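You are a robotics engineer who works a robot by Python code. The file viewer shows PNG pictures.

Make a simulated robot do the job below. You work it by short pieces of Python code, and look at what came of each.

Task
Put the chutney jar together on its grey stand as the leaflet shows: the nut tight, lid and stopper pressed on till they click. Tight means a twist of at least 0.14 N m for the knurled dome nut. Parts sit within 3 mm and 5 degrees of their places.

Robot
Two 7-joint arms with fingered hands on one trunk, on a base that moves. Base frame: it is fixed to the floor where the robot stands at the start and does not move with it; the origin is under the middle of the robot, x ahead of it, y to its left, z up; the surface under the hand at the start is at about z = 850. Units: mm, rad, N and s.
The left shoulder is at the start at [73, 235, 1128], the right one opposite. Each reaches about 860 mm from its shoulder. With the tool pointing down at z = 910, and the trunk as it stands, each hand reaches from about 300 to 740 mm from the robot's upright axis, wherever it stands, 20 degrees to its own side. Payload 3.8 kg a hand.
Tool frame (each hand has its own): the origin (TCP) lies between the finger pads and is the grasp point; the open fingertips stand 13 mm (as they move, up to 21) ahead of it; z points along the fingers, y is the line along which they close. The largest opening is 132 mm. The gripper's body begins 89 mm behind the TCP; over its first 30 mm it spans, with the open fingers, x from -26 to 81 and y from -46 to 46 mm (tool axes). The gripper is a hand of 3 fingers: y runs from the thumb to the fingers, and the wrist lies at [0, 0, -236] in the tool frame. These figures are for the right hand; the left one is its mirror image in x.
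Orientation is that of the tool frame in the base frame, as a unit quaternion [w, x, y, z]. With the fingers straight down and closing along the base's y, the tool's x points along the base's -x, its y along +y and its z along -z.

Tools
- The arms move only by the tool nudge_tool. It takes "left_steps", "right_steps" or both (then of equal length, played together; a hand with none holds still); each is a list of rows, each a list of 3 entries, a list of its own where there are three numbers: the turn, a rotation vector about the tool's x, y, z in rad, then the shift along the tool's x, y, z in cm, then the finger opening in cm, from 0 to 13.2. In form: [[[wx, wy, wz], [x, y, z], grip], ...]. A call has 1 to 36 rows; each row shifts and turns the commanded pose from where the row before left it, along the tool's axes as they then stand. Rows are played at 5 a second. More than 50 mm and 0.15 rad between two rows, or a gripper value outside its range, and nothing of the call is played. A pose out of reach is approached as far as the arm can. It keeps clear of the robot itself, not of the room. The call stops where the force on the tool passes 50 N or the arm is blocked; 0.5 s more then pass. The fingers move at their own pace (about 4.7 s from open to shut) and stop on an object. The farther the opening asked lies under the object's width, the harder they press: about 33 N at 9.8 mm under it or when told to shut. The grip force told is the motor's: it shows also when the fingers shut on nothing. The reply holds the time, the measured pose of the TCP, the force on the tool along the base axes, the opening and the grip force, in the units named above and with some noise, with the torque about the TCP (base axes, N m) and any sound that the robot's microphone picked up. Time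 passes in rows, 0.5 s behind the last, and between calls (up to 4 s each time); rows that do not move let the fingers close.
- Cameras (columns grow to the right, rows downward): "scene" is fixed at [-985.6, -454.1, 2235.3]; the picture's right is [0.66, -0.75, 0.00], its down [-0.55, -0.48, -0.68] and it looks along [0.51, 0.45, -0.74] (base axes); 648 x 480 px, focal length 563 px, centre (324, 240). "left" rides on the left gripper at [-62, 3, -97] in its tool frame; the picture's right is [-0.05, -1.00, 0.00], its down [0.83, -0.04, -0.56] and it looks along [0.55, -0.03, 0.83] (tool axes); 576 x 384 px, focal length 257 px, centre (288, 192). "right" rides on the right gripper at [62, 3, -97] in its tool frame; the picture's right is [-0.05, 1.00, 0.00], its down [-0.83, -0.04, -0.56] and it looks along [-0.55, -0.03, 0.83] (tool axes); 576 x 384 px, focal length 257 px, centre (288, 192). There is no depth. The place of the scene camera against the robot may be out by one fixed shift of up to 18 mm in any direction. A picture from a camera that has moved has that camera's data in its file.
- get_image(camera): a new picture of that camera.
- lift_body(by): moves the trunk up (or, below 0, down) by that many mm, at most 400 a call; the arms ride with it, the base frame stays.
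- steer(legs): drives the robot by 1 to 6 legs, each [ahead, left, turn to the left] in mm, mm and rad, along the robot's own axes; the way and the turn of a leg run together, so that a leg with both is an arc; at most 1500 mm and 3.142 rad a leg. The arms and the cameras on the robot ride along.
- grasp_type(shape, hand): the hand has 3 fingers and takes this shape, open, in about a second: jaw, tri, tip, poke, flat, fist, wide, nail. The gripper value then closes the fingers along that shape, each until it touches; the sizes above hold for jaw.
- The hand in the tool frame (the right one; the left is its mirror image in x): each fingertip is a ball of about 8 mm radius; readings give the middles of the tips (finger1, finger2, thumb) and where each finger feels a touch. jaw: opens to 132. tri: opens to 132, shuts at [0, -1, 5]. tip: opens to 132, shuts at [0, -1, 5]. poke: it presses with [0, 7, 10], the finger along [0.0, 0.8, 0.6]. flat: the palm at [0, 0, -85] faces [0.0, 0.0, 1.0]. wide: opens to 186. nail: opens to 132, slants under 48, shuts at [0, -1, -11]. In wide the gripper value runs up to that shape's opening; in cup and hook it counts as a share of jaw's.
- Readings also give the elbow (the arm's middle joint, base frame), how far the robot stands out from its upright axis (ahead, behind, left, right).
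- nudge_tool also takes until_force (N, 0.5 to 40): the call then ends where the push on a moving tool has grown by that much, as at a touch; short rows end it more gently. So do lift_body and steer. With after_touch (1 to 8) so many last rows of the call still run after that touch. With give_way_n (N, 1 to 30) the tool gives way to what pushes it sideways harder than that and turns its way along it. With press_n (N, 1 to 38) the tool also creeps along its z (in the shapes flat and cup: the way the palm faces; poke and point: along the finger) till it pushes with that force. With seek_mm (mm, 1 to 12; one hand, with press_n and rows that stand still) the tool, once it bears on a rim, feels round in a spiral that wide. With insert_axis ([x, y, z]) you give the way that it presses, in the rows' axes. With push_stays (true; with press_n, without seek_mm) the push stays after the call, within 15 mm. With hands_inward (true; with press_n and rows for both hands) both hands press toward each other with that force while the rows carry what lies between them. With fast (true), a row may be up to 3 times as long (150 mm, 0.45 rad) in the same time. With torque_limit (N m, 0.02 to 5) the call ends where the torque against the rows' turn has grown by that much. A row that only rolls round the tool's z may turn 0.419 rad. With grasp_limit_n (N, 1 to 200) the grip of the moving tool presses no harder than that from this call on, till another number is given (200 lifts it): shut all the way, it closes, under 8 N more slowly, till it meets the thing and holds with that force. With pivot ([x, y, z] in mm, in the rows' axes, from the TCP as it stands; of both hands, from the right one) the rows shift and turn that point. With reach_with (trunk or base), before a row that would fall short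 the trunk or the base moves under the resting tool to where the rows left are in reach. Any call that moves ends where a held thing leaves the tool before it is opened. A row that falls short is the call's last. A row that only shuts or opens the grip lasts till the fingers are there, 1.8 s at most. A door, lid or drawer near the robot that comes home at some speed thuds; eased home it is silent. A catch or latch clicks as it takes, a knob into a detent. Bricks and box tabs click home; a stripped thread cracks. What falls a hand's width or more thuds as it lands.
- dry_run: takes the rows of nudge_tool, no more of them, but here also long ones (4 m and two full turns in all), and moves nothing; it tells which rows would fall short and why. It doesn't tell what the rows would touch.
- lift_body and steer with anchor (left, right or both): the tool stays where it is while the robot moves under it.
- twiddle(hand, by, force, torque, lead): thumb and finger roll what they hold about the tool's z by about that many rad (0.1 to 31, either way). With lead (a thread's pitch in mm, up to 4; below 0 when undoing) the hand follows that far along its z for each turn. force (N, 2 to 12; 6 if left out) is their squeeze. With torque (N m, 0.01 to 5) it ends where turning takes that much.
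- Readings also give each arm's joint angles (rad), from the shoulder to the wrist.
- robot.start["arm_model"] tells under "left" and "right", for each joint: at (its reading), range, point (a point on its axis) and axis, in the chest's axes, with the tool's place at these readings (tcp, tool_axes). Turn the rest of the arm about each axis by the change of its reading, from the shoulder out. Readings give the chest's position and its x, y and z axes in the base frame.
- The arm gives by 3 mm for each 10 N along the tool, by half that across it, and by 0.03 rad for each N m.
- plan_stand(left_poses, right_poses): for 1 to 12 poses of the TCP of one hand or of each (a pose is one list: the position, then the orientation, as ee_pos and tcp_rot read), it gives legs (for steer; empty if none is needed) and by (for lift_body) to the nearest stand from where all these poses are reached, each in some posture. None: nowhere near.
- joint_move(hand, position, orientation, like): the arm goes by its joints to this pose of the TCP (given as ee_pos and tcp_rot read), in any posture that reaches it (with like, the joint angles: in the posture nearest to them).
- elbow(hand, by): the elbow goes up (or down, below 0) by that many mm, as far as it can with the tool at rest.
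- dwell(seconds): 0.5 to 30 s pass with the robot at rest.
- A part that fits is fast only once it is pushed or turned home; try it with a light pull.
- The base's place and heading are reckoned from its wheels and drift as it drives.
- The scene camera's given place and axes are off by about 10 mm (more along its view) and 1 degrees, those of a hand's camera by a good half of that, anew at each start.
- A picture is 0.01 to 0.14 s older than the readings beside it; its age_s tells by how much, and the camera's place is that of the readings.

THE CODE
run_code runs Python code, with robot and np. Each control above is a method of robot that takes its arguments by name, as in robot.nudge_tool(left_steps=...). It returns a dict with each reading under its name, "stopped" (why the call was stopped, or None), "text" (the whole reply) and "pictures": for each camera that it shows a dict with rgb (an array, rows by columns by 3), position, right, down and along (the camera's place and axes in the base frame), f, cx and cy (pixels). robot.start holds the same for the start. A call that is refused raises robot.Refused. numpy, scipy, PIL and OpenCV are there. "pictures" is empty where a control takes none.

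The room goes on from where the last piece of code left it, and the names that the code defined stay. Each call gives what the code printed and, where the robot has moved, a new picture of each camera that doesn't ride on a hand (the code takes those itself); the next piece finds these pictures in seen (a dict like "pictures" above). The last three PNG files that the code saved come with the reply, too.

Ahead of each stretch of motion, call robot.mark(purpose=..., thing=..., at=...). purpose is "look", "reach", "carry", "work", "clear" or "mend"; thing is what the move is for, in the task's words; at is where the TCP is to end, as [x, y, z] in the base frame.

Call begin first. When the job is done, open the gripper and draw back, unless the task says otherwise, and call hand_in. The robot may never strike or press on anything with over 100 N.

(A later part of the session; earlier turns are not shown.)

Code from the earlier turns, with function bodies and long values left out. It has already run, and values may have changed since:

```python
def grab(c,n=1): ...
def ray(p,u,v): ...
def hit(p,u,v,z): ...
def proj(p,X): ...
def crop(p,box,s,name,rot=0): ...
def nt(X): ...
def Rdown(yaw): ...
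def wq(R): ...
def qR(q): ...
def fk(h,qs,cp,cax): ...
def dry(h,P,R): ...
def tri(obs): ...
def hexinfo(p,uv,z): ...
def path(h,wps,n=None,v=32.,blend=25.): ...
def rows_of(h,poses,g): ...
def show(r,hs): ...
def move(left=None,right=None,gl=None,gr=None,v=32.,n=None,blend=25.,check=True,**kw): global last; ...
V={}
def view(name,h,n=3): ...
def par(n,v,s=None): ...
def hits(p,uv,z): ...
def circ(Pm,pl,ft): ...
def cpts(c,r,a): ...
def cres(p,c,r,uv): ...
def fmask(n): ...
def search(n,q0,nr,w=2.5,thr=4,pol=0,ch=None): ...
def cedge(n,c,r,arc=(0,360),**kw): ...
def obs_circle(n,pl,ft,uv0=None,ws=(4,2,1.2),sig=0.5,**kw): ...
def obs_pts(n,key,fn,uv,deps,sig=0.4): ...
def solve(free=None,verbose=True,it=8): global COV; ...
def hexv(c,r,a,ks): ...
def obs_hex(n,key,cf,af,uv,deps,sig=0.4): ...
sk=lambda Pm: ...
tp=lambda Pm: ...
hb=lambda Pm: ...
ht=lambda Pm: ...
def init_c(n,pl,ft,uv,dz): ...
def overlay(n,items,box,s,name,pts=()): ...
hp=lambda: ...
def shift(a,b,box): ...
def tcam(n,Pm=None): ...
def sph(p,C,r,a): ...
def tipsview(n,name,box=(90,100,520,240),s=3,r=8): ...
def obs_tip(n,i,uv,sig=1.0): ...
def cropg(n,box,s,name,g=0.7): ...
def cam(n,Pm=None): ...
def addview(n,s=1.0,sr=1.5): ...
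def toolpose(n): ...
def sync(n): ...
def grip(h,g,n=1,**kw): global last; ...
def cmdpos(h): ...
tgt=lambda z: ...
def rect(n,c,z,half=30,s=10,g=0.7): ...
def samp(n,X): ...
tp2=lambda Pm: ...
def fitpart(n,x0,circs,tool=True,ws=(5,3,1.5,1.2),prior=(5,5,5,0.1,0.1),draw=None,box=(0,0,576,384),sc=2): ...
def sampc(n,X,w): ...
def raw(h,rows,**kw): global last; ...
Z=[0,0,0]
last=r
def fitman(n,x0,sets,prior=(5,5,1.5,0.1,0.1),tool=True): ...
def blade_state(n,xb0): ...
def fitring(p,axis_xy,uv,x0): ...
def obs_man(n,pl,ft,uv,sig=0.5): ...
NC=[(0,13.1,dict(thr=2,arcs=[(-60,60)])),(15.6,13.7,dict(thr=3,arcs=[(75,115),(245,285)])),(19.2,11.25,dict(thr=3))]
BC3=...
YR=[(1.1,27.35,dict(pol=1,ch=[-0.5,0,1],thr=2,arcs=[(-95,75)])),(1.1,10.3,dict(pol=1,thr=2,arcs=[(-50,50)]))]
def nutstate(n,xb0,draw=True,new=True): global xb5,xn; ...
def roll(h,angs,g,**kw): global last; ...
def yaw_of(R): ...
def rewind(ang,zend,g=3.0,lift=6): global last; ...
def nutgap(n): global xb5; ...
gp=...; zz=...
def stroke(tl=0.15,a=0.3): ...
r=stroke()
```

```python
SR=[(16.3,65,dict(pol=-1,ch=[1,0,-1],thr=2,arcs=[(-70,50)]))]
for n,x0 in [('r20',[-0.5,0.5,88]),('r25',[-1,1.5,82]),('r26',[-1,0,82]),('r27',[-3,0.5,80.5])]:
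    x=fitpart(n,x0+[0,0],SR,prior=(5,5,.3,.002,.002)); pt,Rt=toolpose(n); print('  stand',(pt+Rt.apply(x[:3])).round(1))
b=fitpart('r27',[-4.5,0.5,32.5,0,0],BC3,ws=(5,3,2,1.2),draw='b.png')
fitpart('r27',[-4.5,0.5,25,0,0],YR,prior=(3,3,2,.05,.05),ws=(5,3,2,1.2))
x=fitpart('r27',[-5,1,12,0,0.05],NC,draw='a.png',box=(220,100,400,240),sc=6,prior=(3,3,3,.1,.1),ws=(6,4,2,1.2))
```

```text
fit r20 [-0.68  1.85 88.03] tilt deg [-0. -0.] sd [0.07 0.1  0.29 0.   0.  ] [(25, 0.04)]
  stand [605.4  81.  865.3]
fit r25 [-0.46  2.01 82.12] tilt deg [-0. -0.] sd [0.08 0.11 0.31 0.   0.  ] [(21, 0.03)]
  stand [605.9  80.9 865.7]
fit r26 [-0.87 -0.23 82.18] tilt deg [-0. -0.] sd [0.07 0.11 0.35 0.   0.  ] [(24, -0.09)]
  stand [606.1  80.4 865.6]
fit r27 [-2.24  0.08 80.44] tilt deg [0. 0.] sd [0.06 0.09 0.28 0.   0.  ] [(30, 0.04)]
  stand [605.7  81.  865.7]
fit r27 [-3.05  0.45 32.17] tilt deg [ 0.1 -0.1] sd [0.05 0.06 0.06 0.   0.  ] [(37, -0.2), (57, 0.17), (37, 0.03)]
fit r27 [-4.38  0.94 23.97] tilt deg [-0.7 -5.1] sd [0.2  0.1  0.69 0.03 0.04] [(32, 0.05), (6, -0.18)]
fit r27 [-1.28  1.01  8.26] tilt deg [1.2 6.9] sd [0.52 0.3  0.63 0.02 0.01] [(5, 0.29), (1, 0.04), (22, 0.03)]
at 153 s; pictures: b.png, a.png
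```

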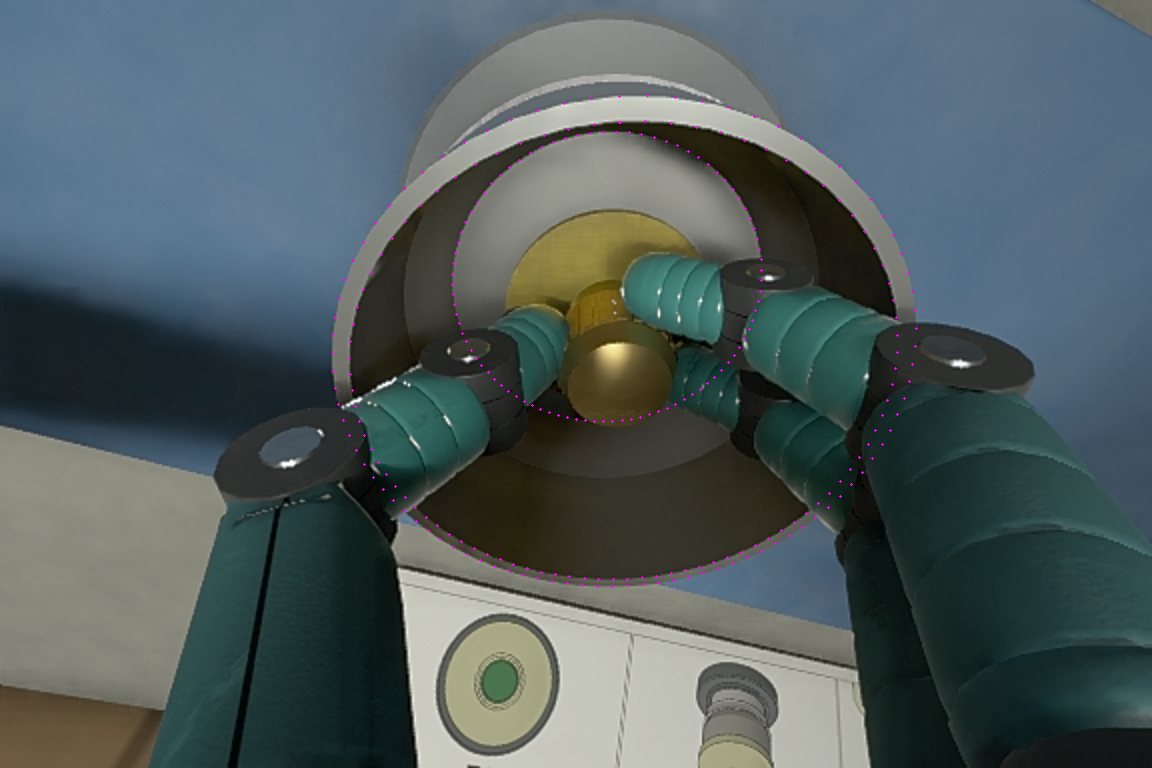

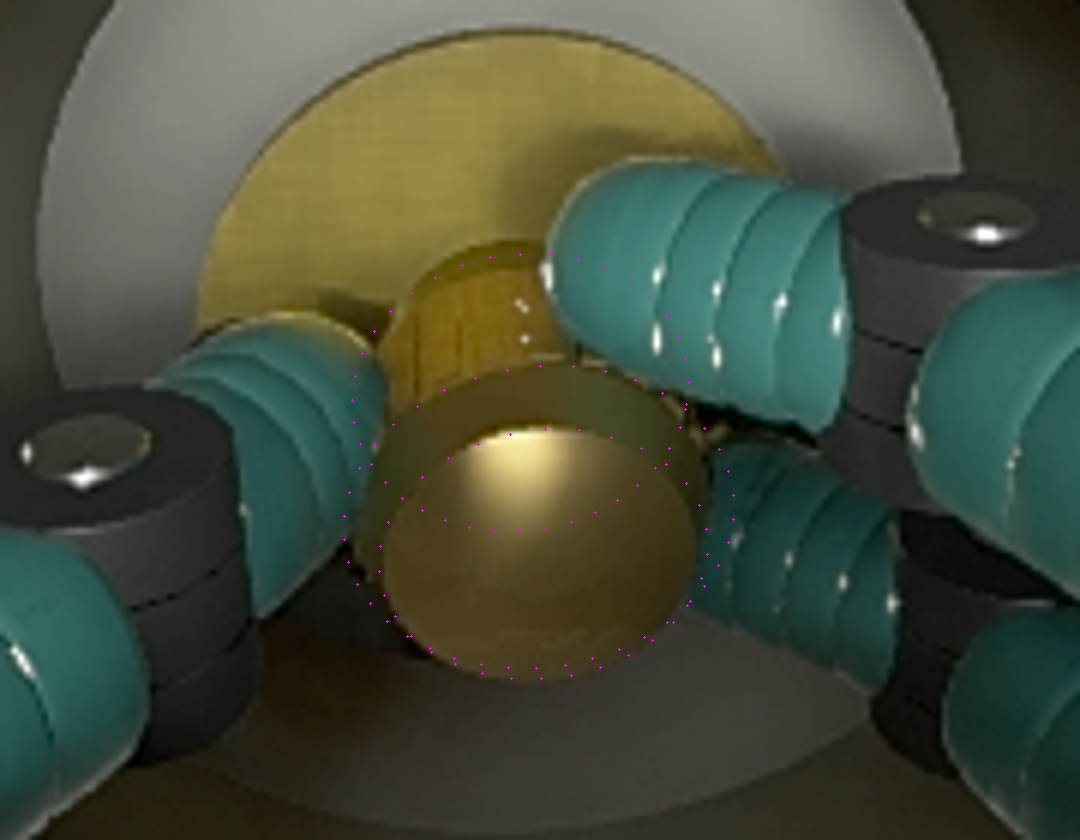

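```python
o=[220,100]
NS=[(19.2,11.25,np.array([(535,428),(384,550),(698,545),(535,682),(430,470),(640,460),(420,635),(650,635)])/6+o),(15.6,13.5,np.array([(540,357),(430,385),(355,530),(708,500)])/6+o),(0,13.1,np.array([(500,268),(430,290),(385,350)])/6+o)]
x=fitman('r27',[-5,1,14,0,0],NS,prior=(5,5,3,.15,.15))
x=fitman('r27',[-5,1,14,0,0],NS,prior=(5,5,.3,.15,.15))
p=grab('left',3); crop(p,(380,60,576,260),6,'a.png'); crop(V['l33'],(380,60,576,260),6,'b.png')
```

```text
man [-4.17  1.97 12.23] [-1.9  5. ] sd [0.55 0.42 0.73 0.03 0.02] [-0.2 -1.   0.4  2.8 -1.6 -1.8  0.2 -0.1  4.4  4.3 -0.7 -4.6  0.3  2.1 -0.8  0.2  0.2 -0.6 -0.2  0.6]
man [-5.2   1.74 13.76] [-1.   4.5] sd [0.58 0.44 0.41 0.03 0.02] [-0.1 -0.4  1.5  3.5 -1.2 -1.7  0.6  1.1  4.8  4.9 -0.3 -3.1  1.6  2.9 -0.7 -0.   0.1 -0.8 -0.1  0.5]
at 153 s; pictures: a.png, b.png
```

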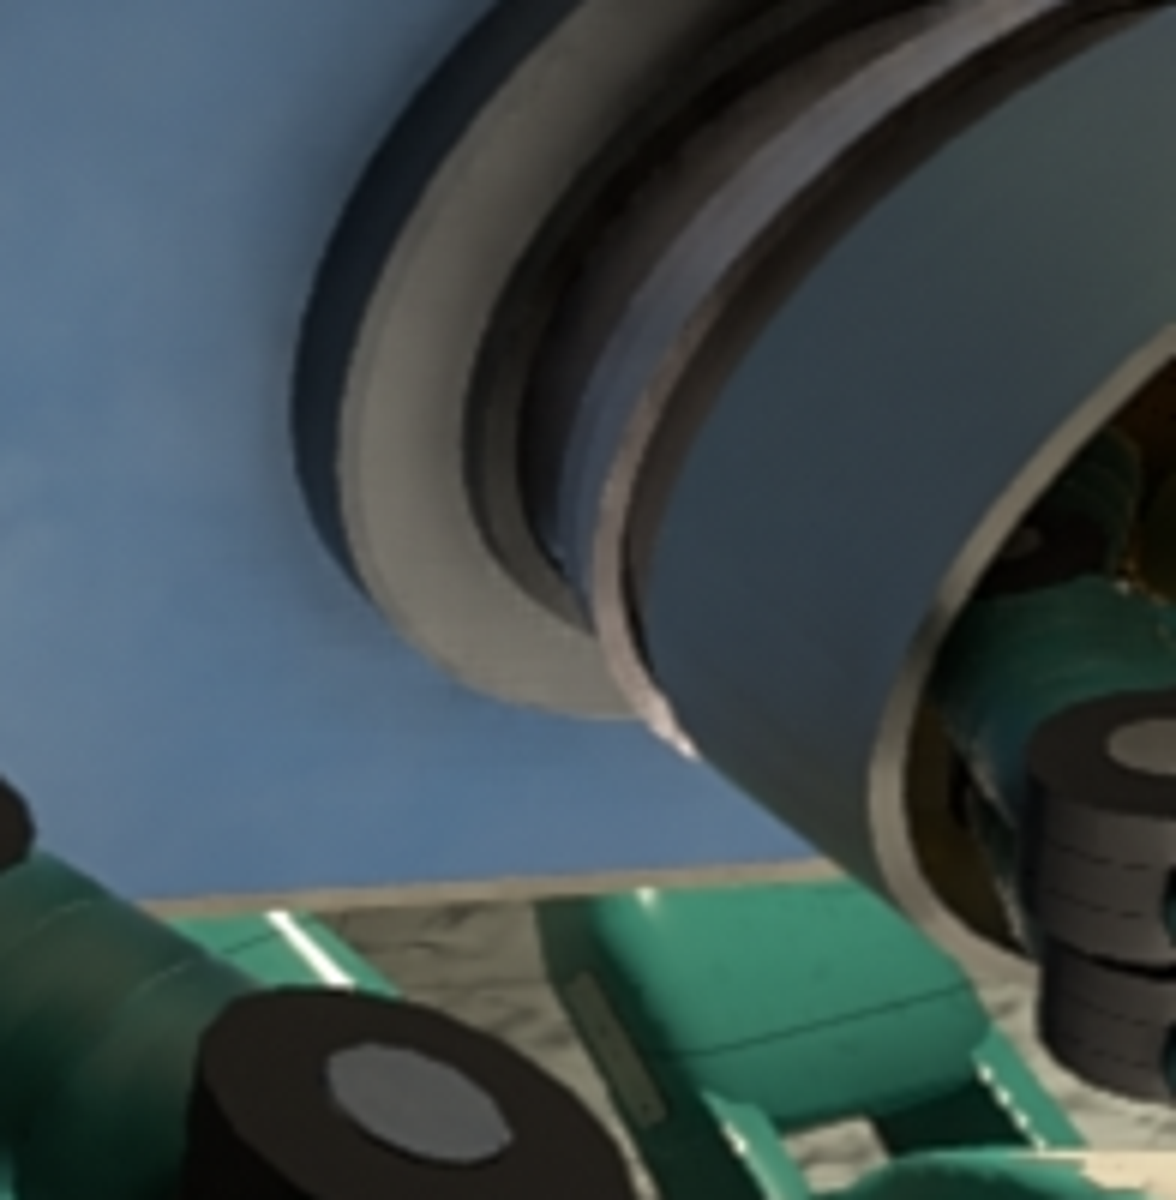

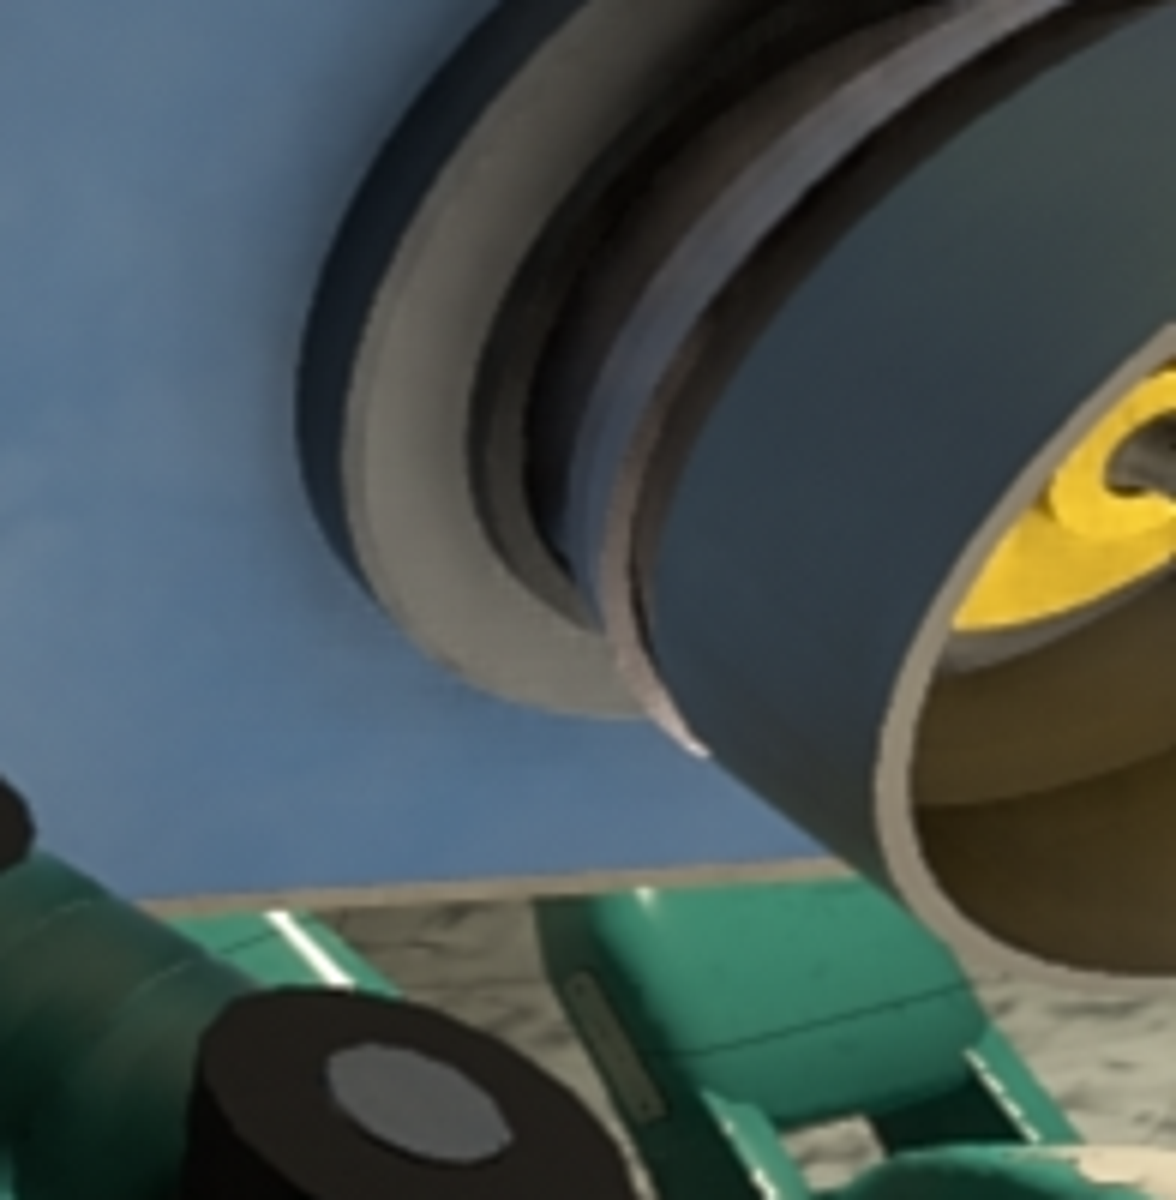

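```python
raw('right',[[Z,[-0.1,-0.02,0],2.6],[Z,[-0.12,-0.02,0],2.6],[Z,Z,2.6]])
nutgap('r28'); fitpart('r28',[-0.3,0.5,80.5,0,0],SR,prior=(5,5,.3,.002,.002))
x=fitpart('r28',[0,1,14,0,0.0],NC,draw='a.png',box=(220,100,400,240),sc=6,prior=(3,3,3,.03,.03),ws=(6,4,2,1.2))
```

```text
t 154.1 stopped None
  right pos [604.7, 80.9, 944.5] cmd [604.4  80.3 944.1] rot [0.001, -0.017, 1.0, 0.0] F [-0.3, -0.3, 0.8] T [0.0, 0.02, -0.01] w 24.0 gf 0.1
    tips [[12.2, 16.1, 5.2], [-12.7, 21.6, 5.8], [0.2, -20.5, 3.2]] elbow [542.9, -204.8, 1126.4] t=8 q [1.913, 0.407, -1.103, 1.47, 1.532, -1.752, -0.143]
  > right_touch: [[6.1, 11.0, 5.6], [-13.9, 50.1, -20.8], -]
  > right joints allow a turn about the tool's z of: [3.142, -2.793]
r28 cam [ 543.2   81.2 1042.6] mount [ 61.3   2.4 -98.2]
fit r28 [-0.85  1.34 31.61] tilt deg [ 0.1 -0.1] sd [0.05 0.05 0.06 0.   0.  ] [(36, -0.21), (57, 0.14), (36, -0.06)]
fit r28 [-0.65  1.37 11.39] tilt deg [-0. -1.] sd [0.05 0.16 0.4  0.   0.01] [(8, -0.33), (2, 0.56), (10, 0.26)]
GAP 20.22
fit r28 [ 0.83  0.11 80.38] tilt deg [0. 0.] sd [0.08 0.09 0.31 0.   0.  ] [(23, 0.03)]
fit r28 [ 2.74 -0.17  1.48] tilt deg [ 2.  -6.3] sd [0.2  0.17 0.35 0.01 0.01] [(10, 0.07), (1, -0.9), (23, 0.06)]
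at 154 s; pictures: scene, b.png, a.png
```

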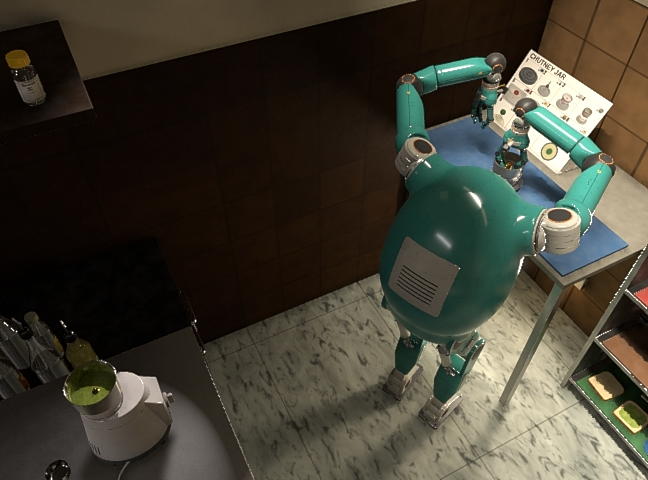

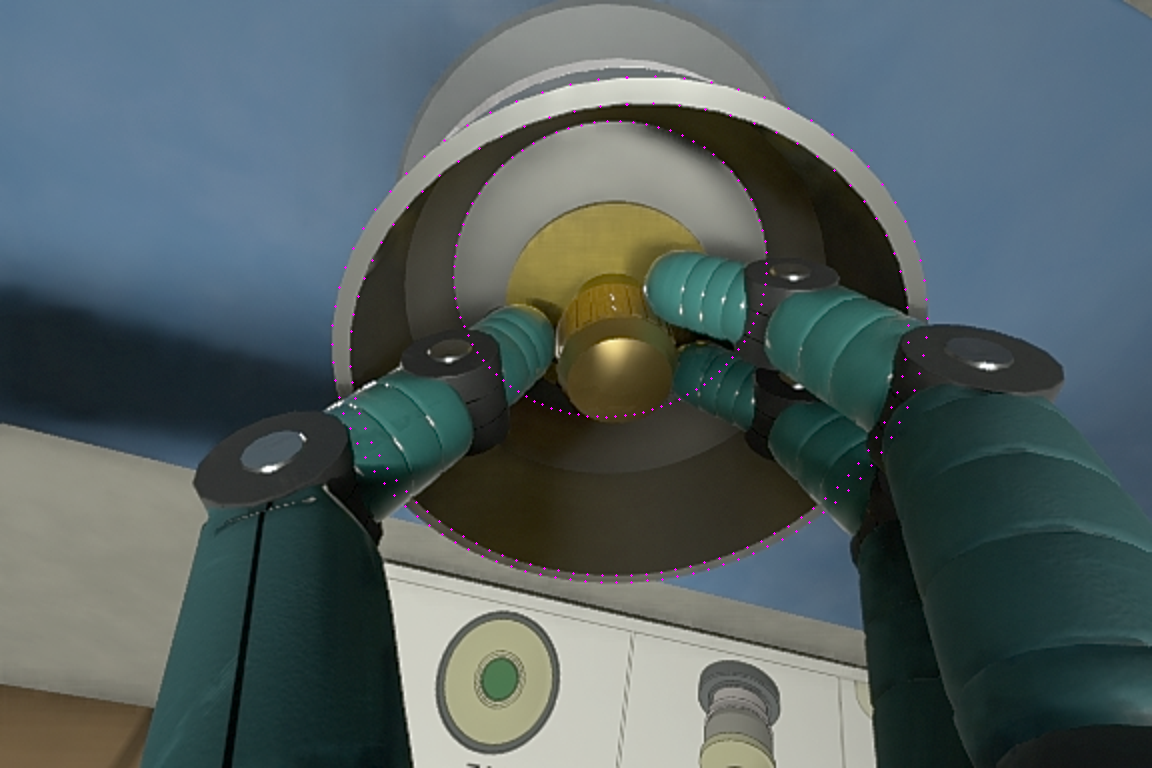

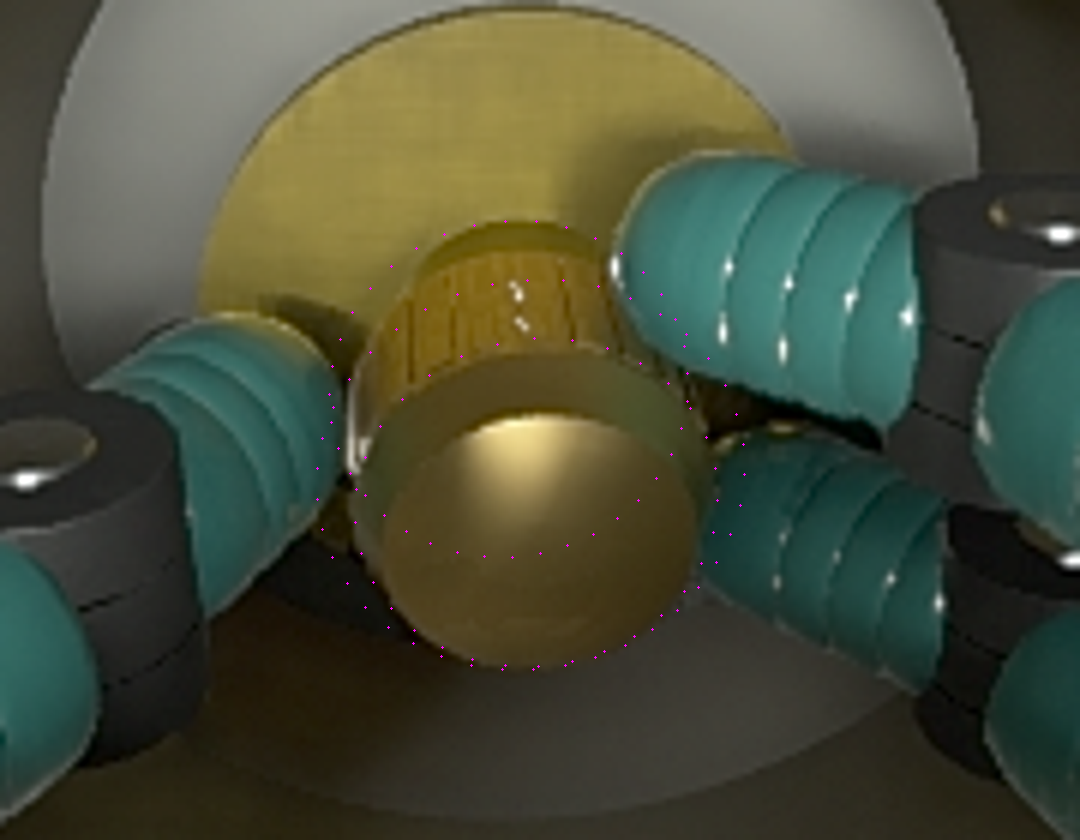

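```python
robot.mark(purpose="mend",thing="knurled dome nut",at=[604.5,81,946])
raw('right',[[Z,[0.15,-0.03,-0.1],2.7],[Z,[0.03,0,-0.4],2.7],[Z,[-0.05,0,-0.5],3.1],[Z,Z,3.1]])
view('r29','right'); addview('r29')
z=last['right_ee_pos'][2]-912.5
b=fitpart('r29',[-1.5,1,z,0,0],BC3,ws=(6,4,2,1.2),draw='b.png'); s_=fitpart('r29',[-0.5,0.5,b[2]+48.2,0,0],SR,prior=(5,5,.3,.002,.002))
cropg('r29',(220,100,400,240),6,'a.png')
```

```text
t 155.3 stopped None
  right pos [603.3, 81.3, 954.3] cmd [603.3  80.2 954.2] rot [0.0, -0.017, 1.0, 0.0] F [-0.1, -0.4, 0.0] T [-0.02, 0.0, 0.02] w 31.8 gf 0.0
    tips [[12.2, 22.5, 4.7], [-12.5, 25.6, 4.9], [0.5, -23.6, 4.9]] elbow [542.5, -205.4, 1131.5] t=7 q [1.927, 0.41, -1.091, 1.471, 1.546, -1.77, -0.138]
  > right joints allow a turn about the tool's z of: [3.142, -2.793]
r29 cam [ 541.6   81.7 1051.7] mount [ 61.7   2.5 -97.4]
fit r29 [-2.24  1.51 41.94] tilt deg [ 0.  -0.1] sd [0.05 0.06 0.07 0.   0.  ] [(36, -0.2), (57, 0.17), (37, 0.05)]
fit r29 [-1.12  0.04 90.12] tilt deg [-0.  0.] sd [0.06 0.09 0.28 0.   0.  ] [(30, 0.04)]
at 155 s; pictures: scene, b.png, a.png
```

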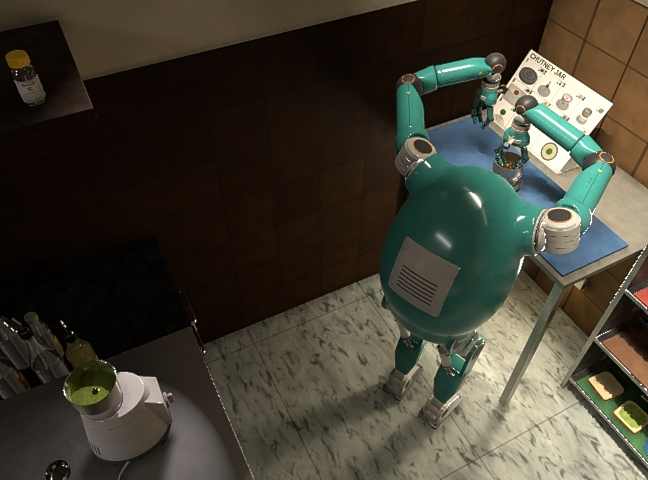

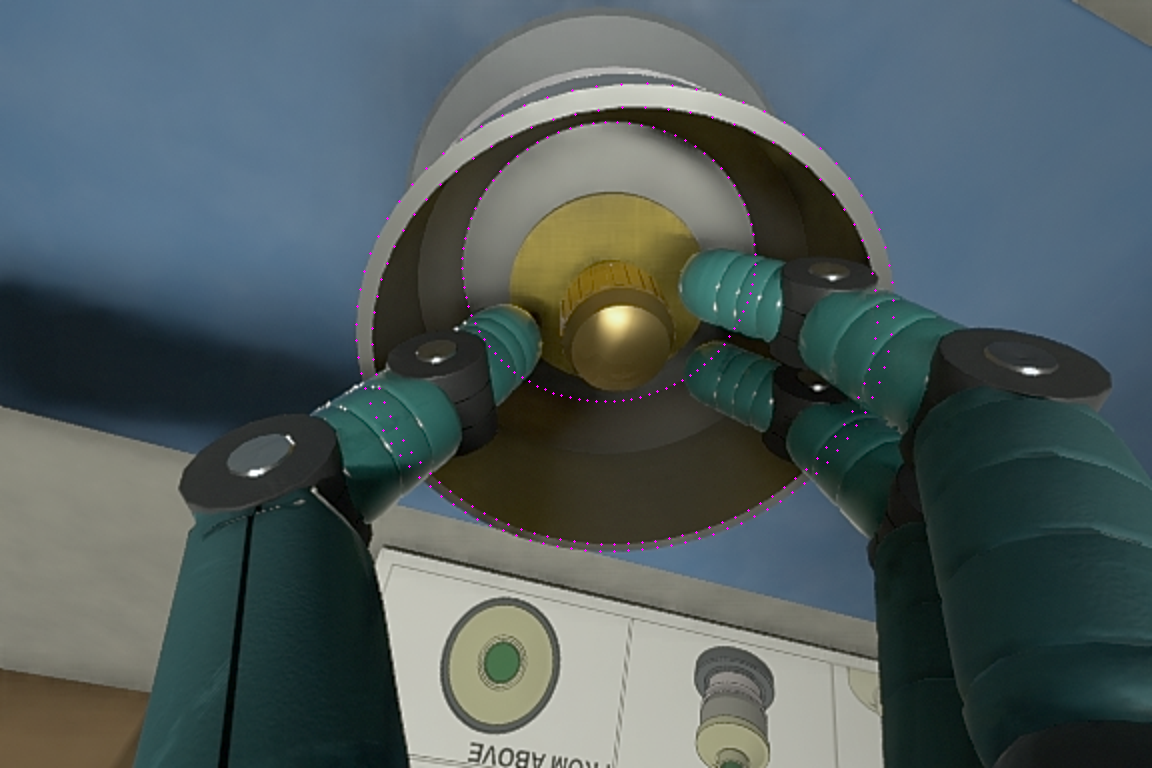

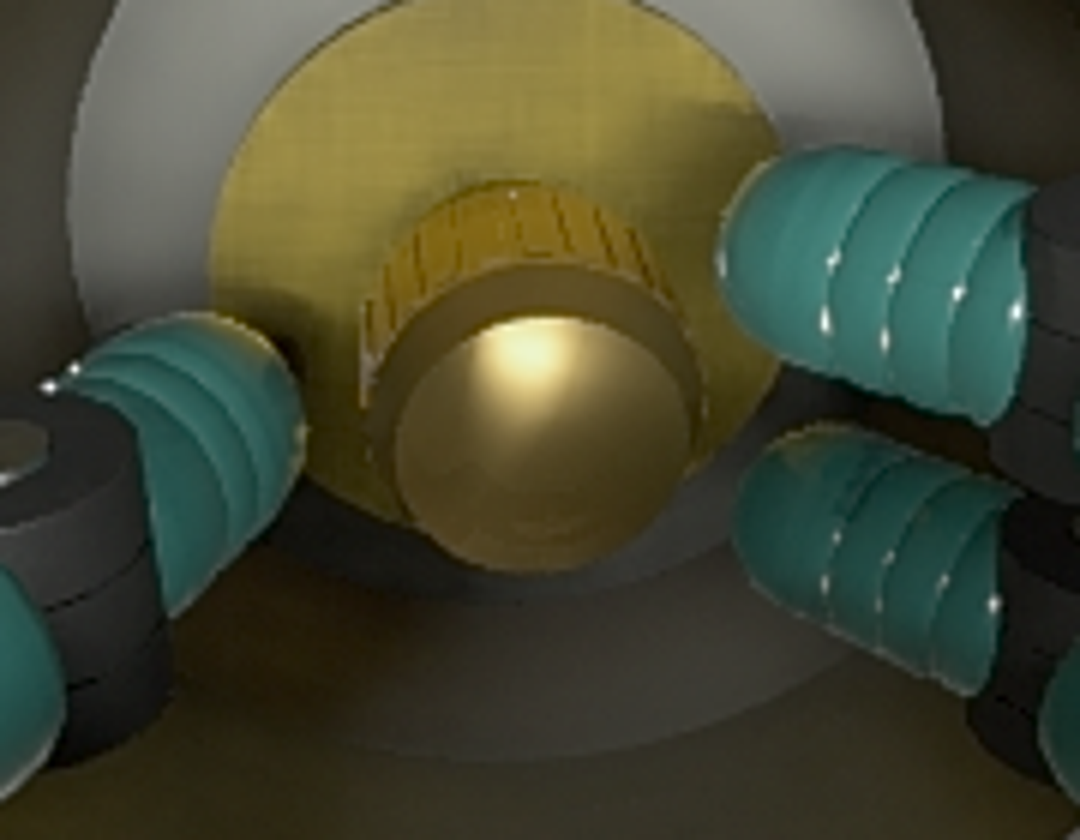

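```python
x=fitpart('r29',[-1.8,1.7,23.5,0,0.0],NC,draw='a.png',box=(220,100,400,240),sc=6,prior=(3,3,3,.03,.03),ws=(3,2,1.2))
fitpart('r29',[-1.8,1.5,34,0,0],YR[:1],prior=(3,3,2,.03,.03),ws=(4,2,1.2))
fitpart('r29',[-1.8,1.7,23.5,0,0.0],NC,prior=(.05,3,3,.003,.003),ws=(3,2,1.2))
fitpart('r29',[-1.5,1,70.5,0,0],[(36.5,53.4,dict(pol=-1,thr=3,arcs=[(-40,30)]))],prior=(3,3,.1,.003,.003),ws=(2,1.2))
```

```text
fit r29 [-2.08  1.2  22.02] tilt deg [3.3 2. ] sd [0.19 0.17 0.34 0.01 0.01] [(13, 0.15), (4, -0.26), (33, -0.0)]
fit r29 [-2.89  1.25 36.72] tilt deg [-0.1 -0.7] sd [0.16 0.08 0.89 0.02 0.03] [(37, 0.03)]
fit r29 [-1.82  2.02 21.36] tilt deg [0.1 1.3] sd [0.05 0.09 0.23 0.   0.01] [(13, 0.08), (4, -0.5), (27, -0.14)]
fit r29 [-2.14  0.51 70.5 ] tilt deg [-0.  0.] sd [0.12 0.18 0.1  0.   0.  ] [(18, 0.01)]
at 155 s; pictures: a.png
```

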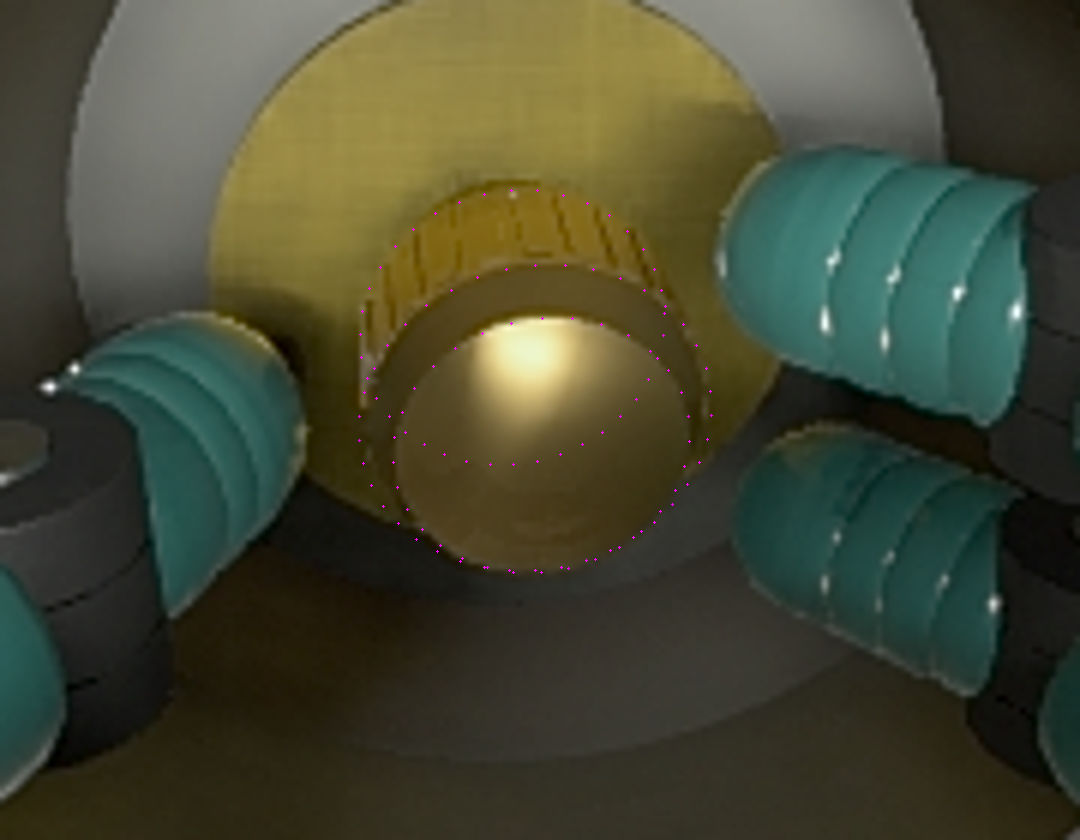

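```python
robot.mark(purpose="work",thing="knurled dome nut",at=[605.3,81.3,946.5])
raw('right',[[Z,[-0.1,0.04,0.35],2.7],[Z,[-0.08,0.04,0.4],2.7],[Z,Z,2.7],[Z,Z,0],[Z,Z,0]],grasp_limit_n=24)
view('r30','right'); addview('r30')
b=fitpart('r30',[-0.3,0.7,34.4,0,0],BC3,ws=(6,4,2,1.2)); s_=fitpart('r30',[0.7,-0.5,b[2]+48.2,0,0],SR,prior=(5,5,.3,.002,.002))
x=fitpart('r30',[0,1,14.5,0,0.0],NC,draw='a.png',box=(220,100,400,240),sc=6,prior=(3,3,1,.03,.03),ws=(4,2,1.2))
```

```text
t 157.2 stopped None
  right pos [605.4, 81.7, 947.3] cmd [605.7  80.5 946.7] rot [0.0, -0.017, 1.0, 0.0] F [0.1, -0.1, -0.3] T [0.05, -0.06, 0.02] w 16.7 gf 23.7
    tips [[12.2, 15.3, 5.8], [-11.8, 15.7, 5.3], [0.2, -15.5, 2.9]] elbow [542.3, -204.8, 1130.7] t=8 q [1.915, 0.405, -1.1, 1.464, 1.534, -1.759, -0.147]
  > left_mean force: [0.14, 0.11, 0.15]
  > right_mean force: [-0.12, -0.01, 0.36]
  > right_touch: [[8.8, 11.6, 4.9], [-7.8, 11.1, 5.1], [-0.2, -10.2, 4.6]]
  > right joints allow a turn about the tool's z of: [3.142, -2.793]
r30 cam [ 544.1   82.7 1044.2] mount [ 61.2   3.1 -96.9]
fit r30 [ 0.26  0.96 34.04] tilt deg [ 0.  -0.1] sd [0.05 0.05 0.06 0.   0.  ] [(37, -0.19), (57, 0.07), (35, 0.04)]
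fit r30 [ 1.26 -0.26 82.25] tilt deg [-0. -0.] sd [0.08 0.09 0.28 0.   0.  ] [(21, -0.03)]
fit r30 [ 1.26  1.23 12.33] tilt deg [1.5 2.6] sd [0.31 0.23 0.43 0.01 0.01] [(11, 0.22), (24, -0.01)]
at 157 s; pictures: scene, a.png
```

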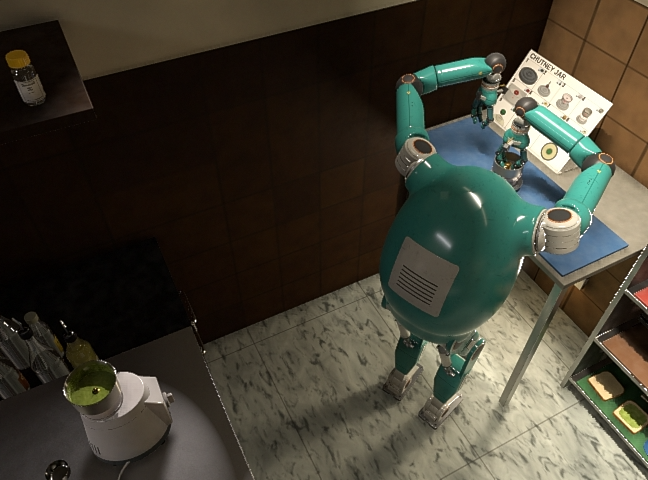

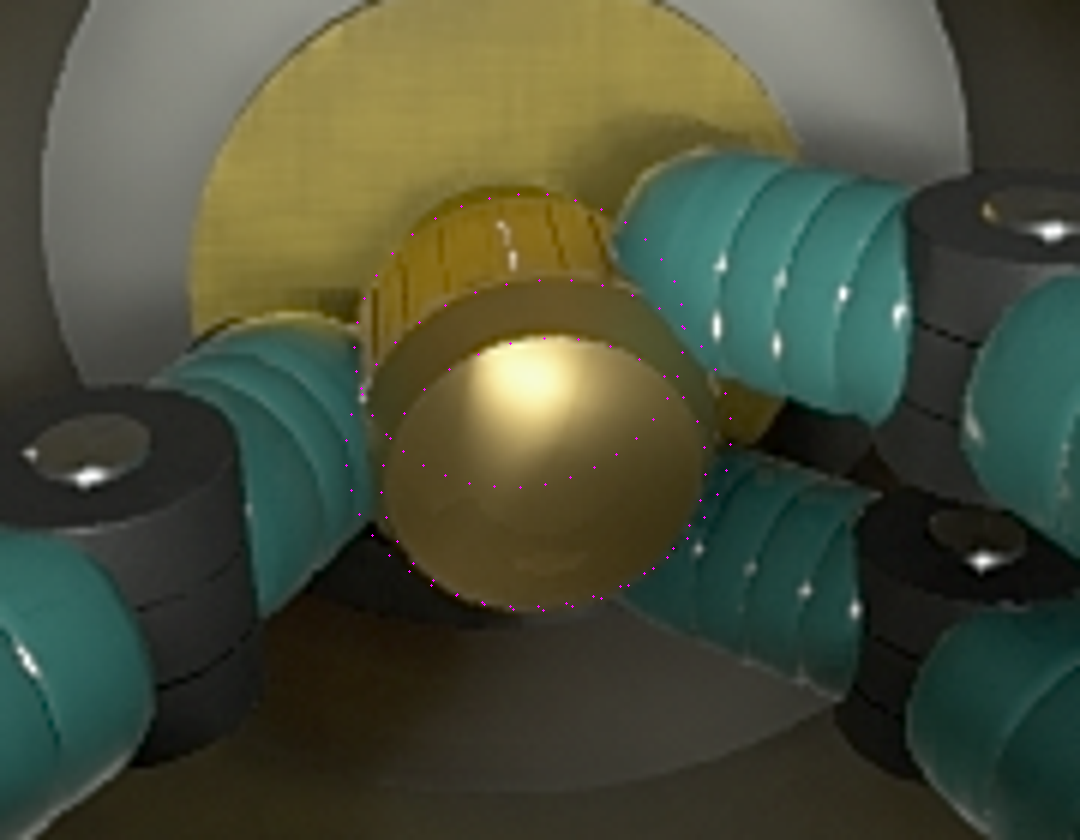

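```python
def nutlook(n):
    view(n,'right'); addview(n)
    b=fitpart(n,[0,0.8,last['right_ee_pos'][2]-912.7,0,0],BC3,ws=(6,4,2,1.2),draw='b.png'); s_=fitpart(n,[1,-0.3,b[2]+48.2,0,0],SR,prior=(5,5,.3,.002,.002))
    x=fitpart(n,[0,1,13.5,0,0.0],NC,draw='a.png',box=(220,100,400,240),sc=6,prior=(3,3,1,.03,.03),ws=(4,2,1.2))
roll('right',[0,0]+[0.04]*10,0,press_n=5,torque_limit=0.2,pivot=[0.5,0.8,0])
nutlook('r31')
```

```text
t 160.0 stopped stopped in row 9 (right hand): the torque grew by the amount asked; the commanded pose is now the measured one
  right pos [605.0, 80.7, 943.6] cmd [604.5  80.2 945.3] rot [0.002, 0.098, 0.995, 0.001] F [0.9, -0.5, 0.9] T [-0.02, -0.02, 0.18] w 17.0 gf 23.5
    tips [[12.2, 15.3, 5.8], [-11.8, 15.7, 5.3], [0.2, -15.5, 2.9]] elbow [546.0, -204.8, 1124.9] t=9 q [1.906, 0.407, -1.091, 1.477, 1.524, -1.763, 0.086]
  > right_touch: [[9.5, 10.9, 5.6], [-8.8, 10.9, 5.5], [0.3, -11.3, 3.3]]
  > right joints allow a turn about the tool's z of: [2.967, -2.967]
  > stopped in row 9 (right hand): the torque grew by the amount asked; the commanded pose is now the measured one
r31 cam [ 543.8   96.  1043.6] mount [  62.6    3.3 -100.2]
fit r31 [-0.34  1.16 32.65] tilt deg [ 0.2 -0. ] sd [0.05 0.05 0.06 0.   0.  ] [(38, -0.22), (57, 0.15), (32, -0.04)]
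fit r31 [ 0.35 -0.2  80.88] tilt deg [ 0. -0.] sd [0.08 0.09 0.28 0.   0.  ] [(22, -0.02)]
fit r31 [ 0.32  1.02 12.4 ] tilt deg [1.2 1.6] sd [0.2  0.18 0.32 0.01 0.01] [(10, 0.07), (1, -0.16), (27, -0.0)]
at 160 s; pictures: scene, b.png, a.png
```

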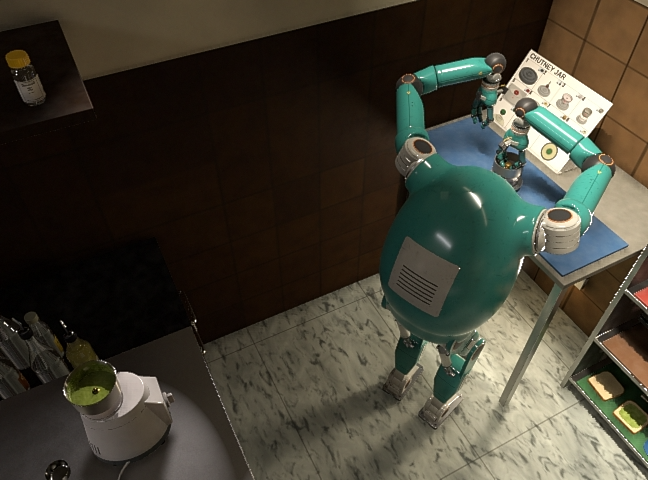

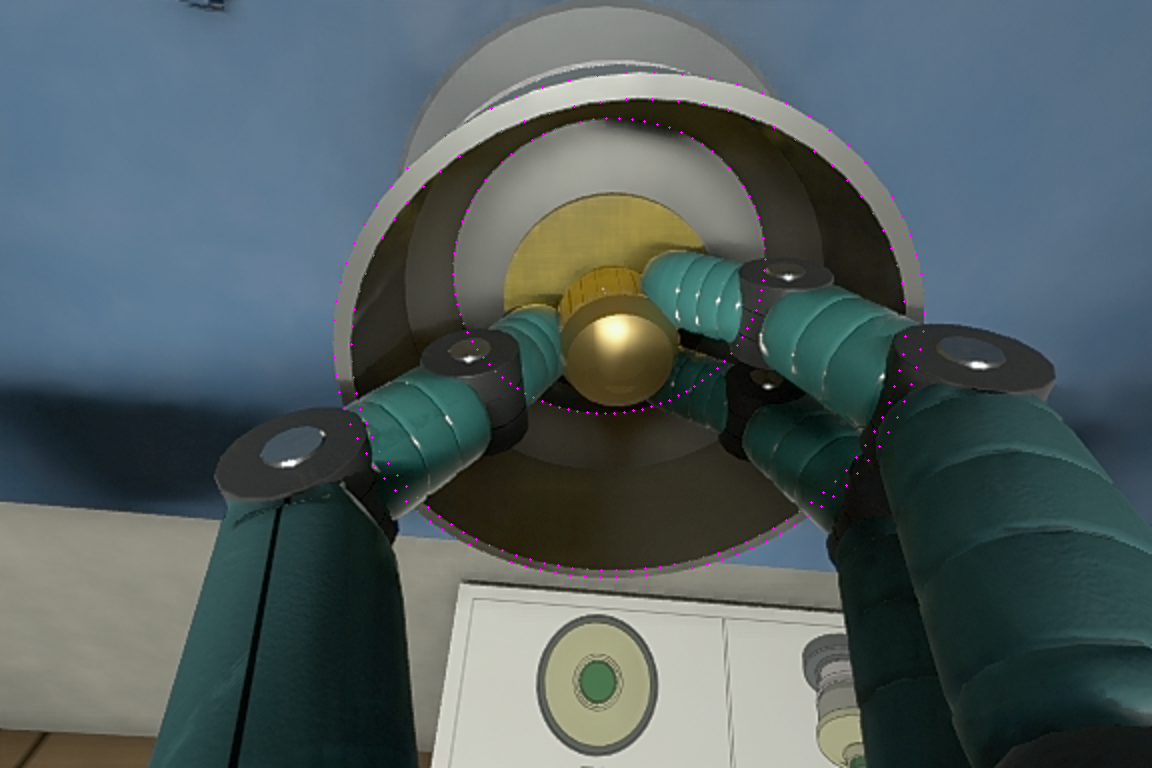

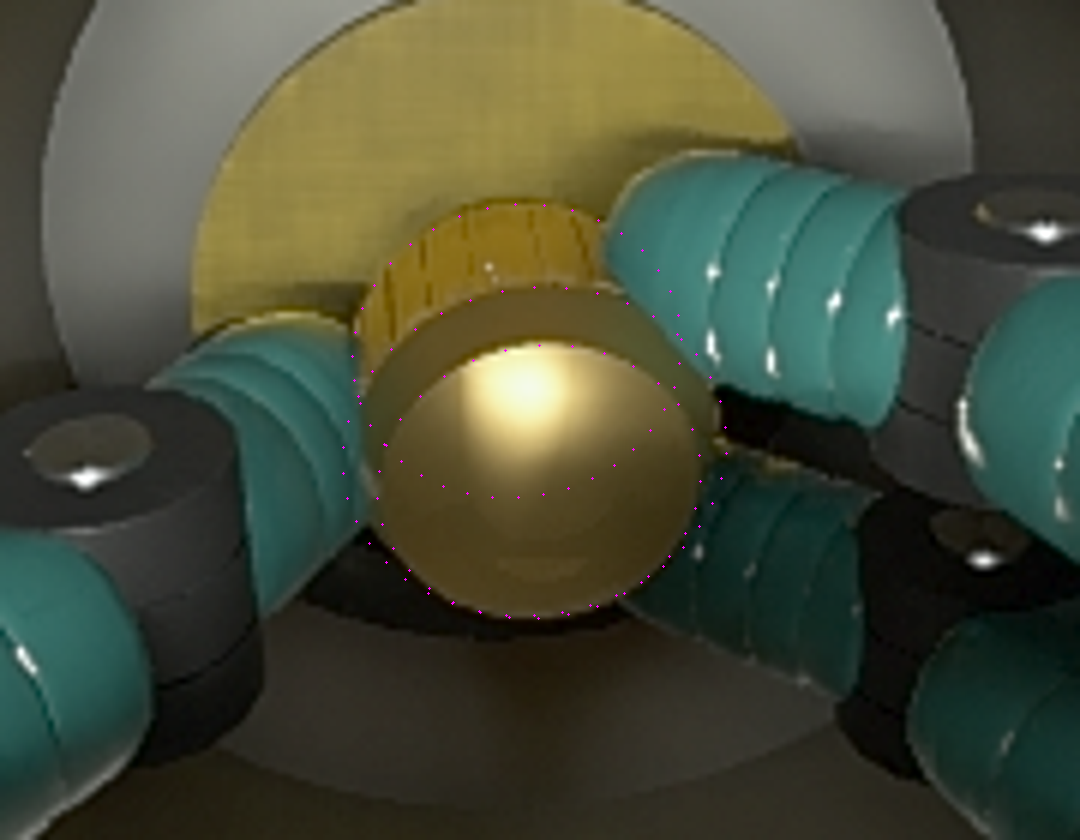

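```python
roll('right',[0.012,0.012,0.012,0],0,press_n=3,torque_limit=0.07,pivot=[0.3,0.8,0])
nutlook('r32')
```

```text
t 161.3 stopped None
  right pos [604.9, 80.6, 943.4] cmd [604.7  79.9 943.3] rot [0.002, 0.111, 0.994, 0.002] F [0.1, 0.0, 2.3] T [0.0, 0.01, 0.2] w 17.1 gf 24.1
    tips [[12.2, 15.3, 5.8], [-11.8, 15.7, 5.3], [0.2, -15.5, 2.9]] elbow [545.2, -207.2, 1125.1] t=6 q [1.902, 0.407, -1.089, 1.48, 1.52, -1.761, 0.119]
  > right_touch: [[7.8, 10.8, 4.7], [-9.6, 10.4, 4.5], [-0.6, -10.2, 3.8]]
  > right joints allow a turn about the tool's z of: [2.793, -3.142]
r32 cam [ 545.2   97.2 1043.1] mount [ 61.5   3.5 -99.9]
fit r32 [-0.34  1.21 32.48] tilt deg [0.4 0.1] sd [0.05 0.05 0.06 0.   0.  ] [(37, -0.2), (57, 0.17), (33, -0.06)]
fit r32 [ 0.35 -0.25 80.63] tilt deg [0. 0.] sd [0.08 0.09 0.28 0.   0.  ] [(23, -0.05)]
fit r32 [ 0.31  1.02 12.23] tilt deg [1.3 1.6] sd [0.19 0.17 0.31 0.01 0.01] [(10, 0.03), (1, -0.04), (27, -0.04)]
at 161 s; pictures: scene, b.png, a.png
```

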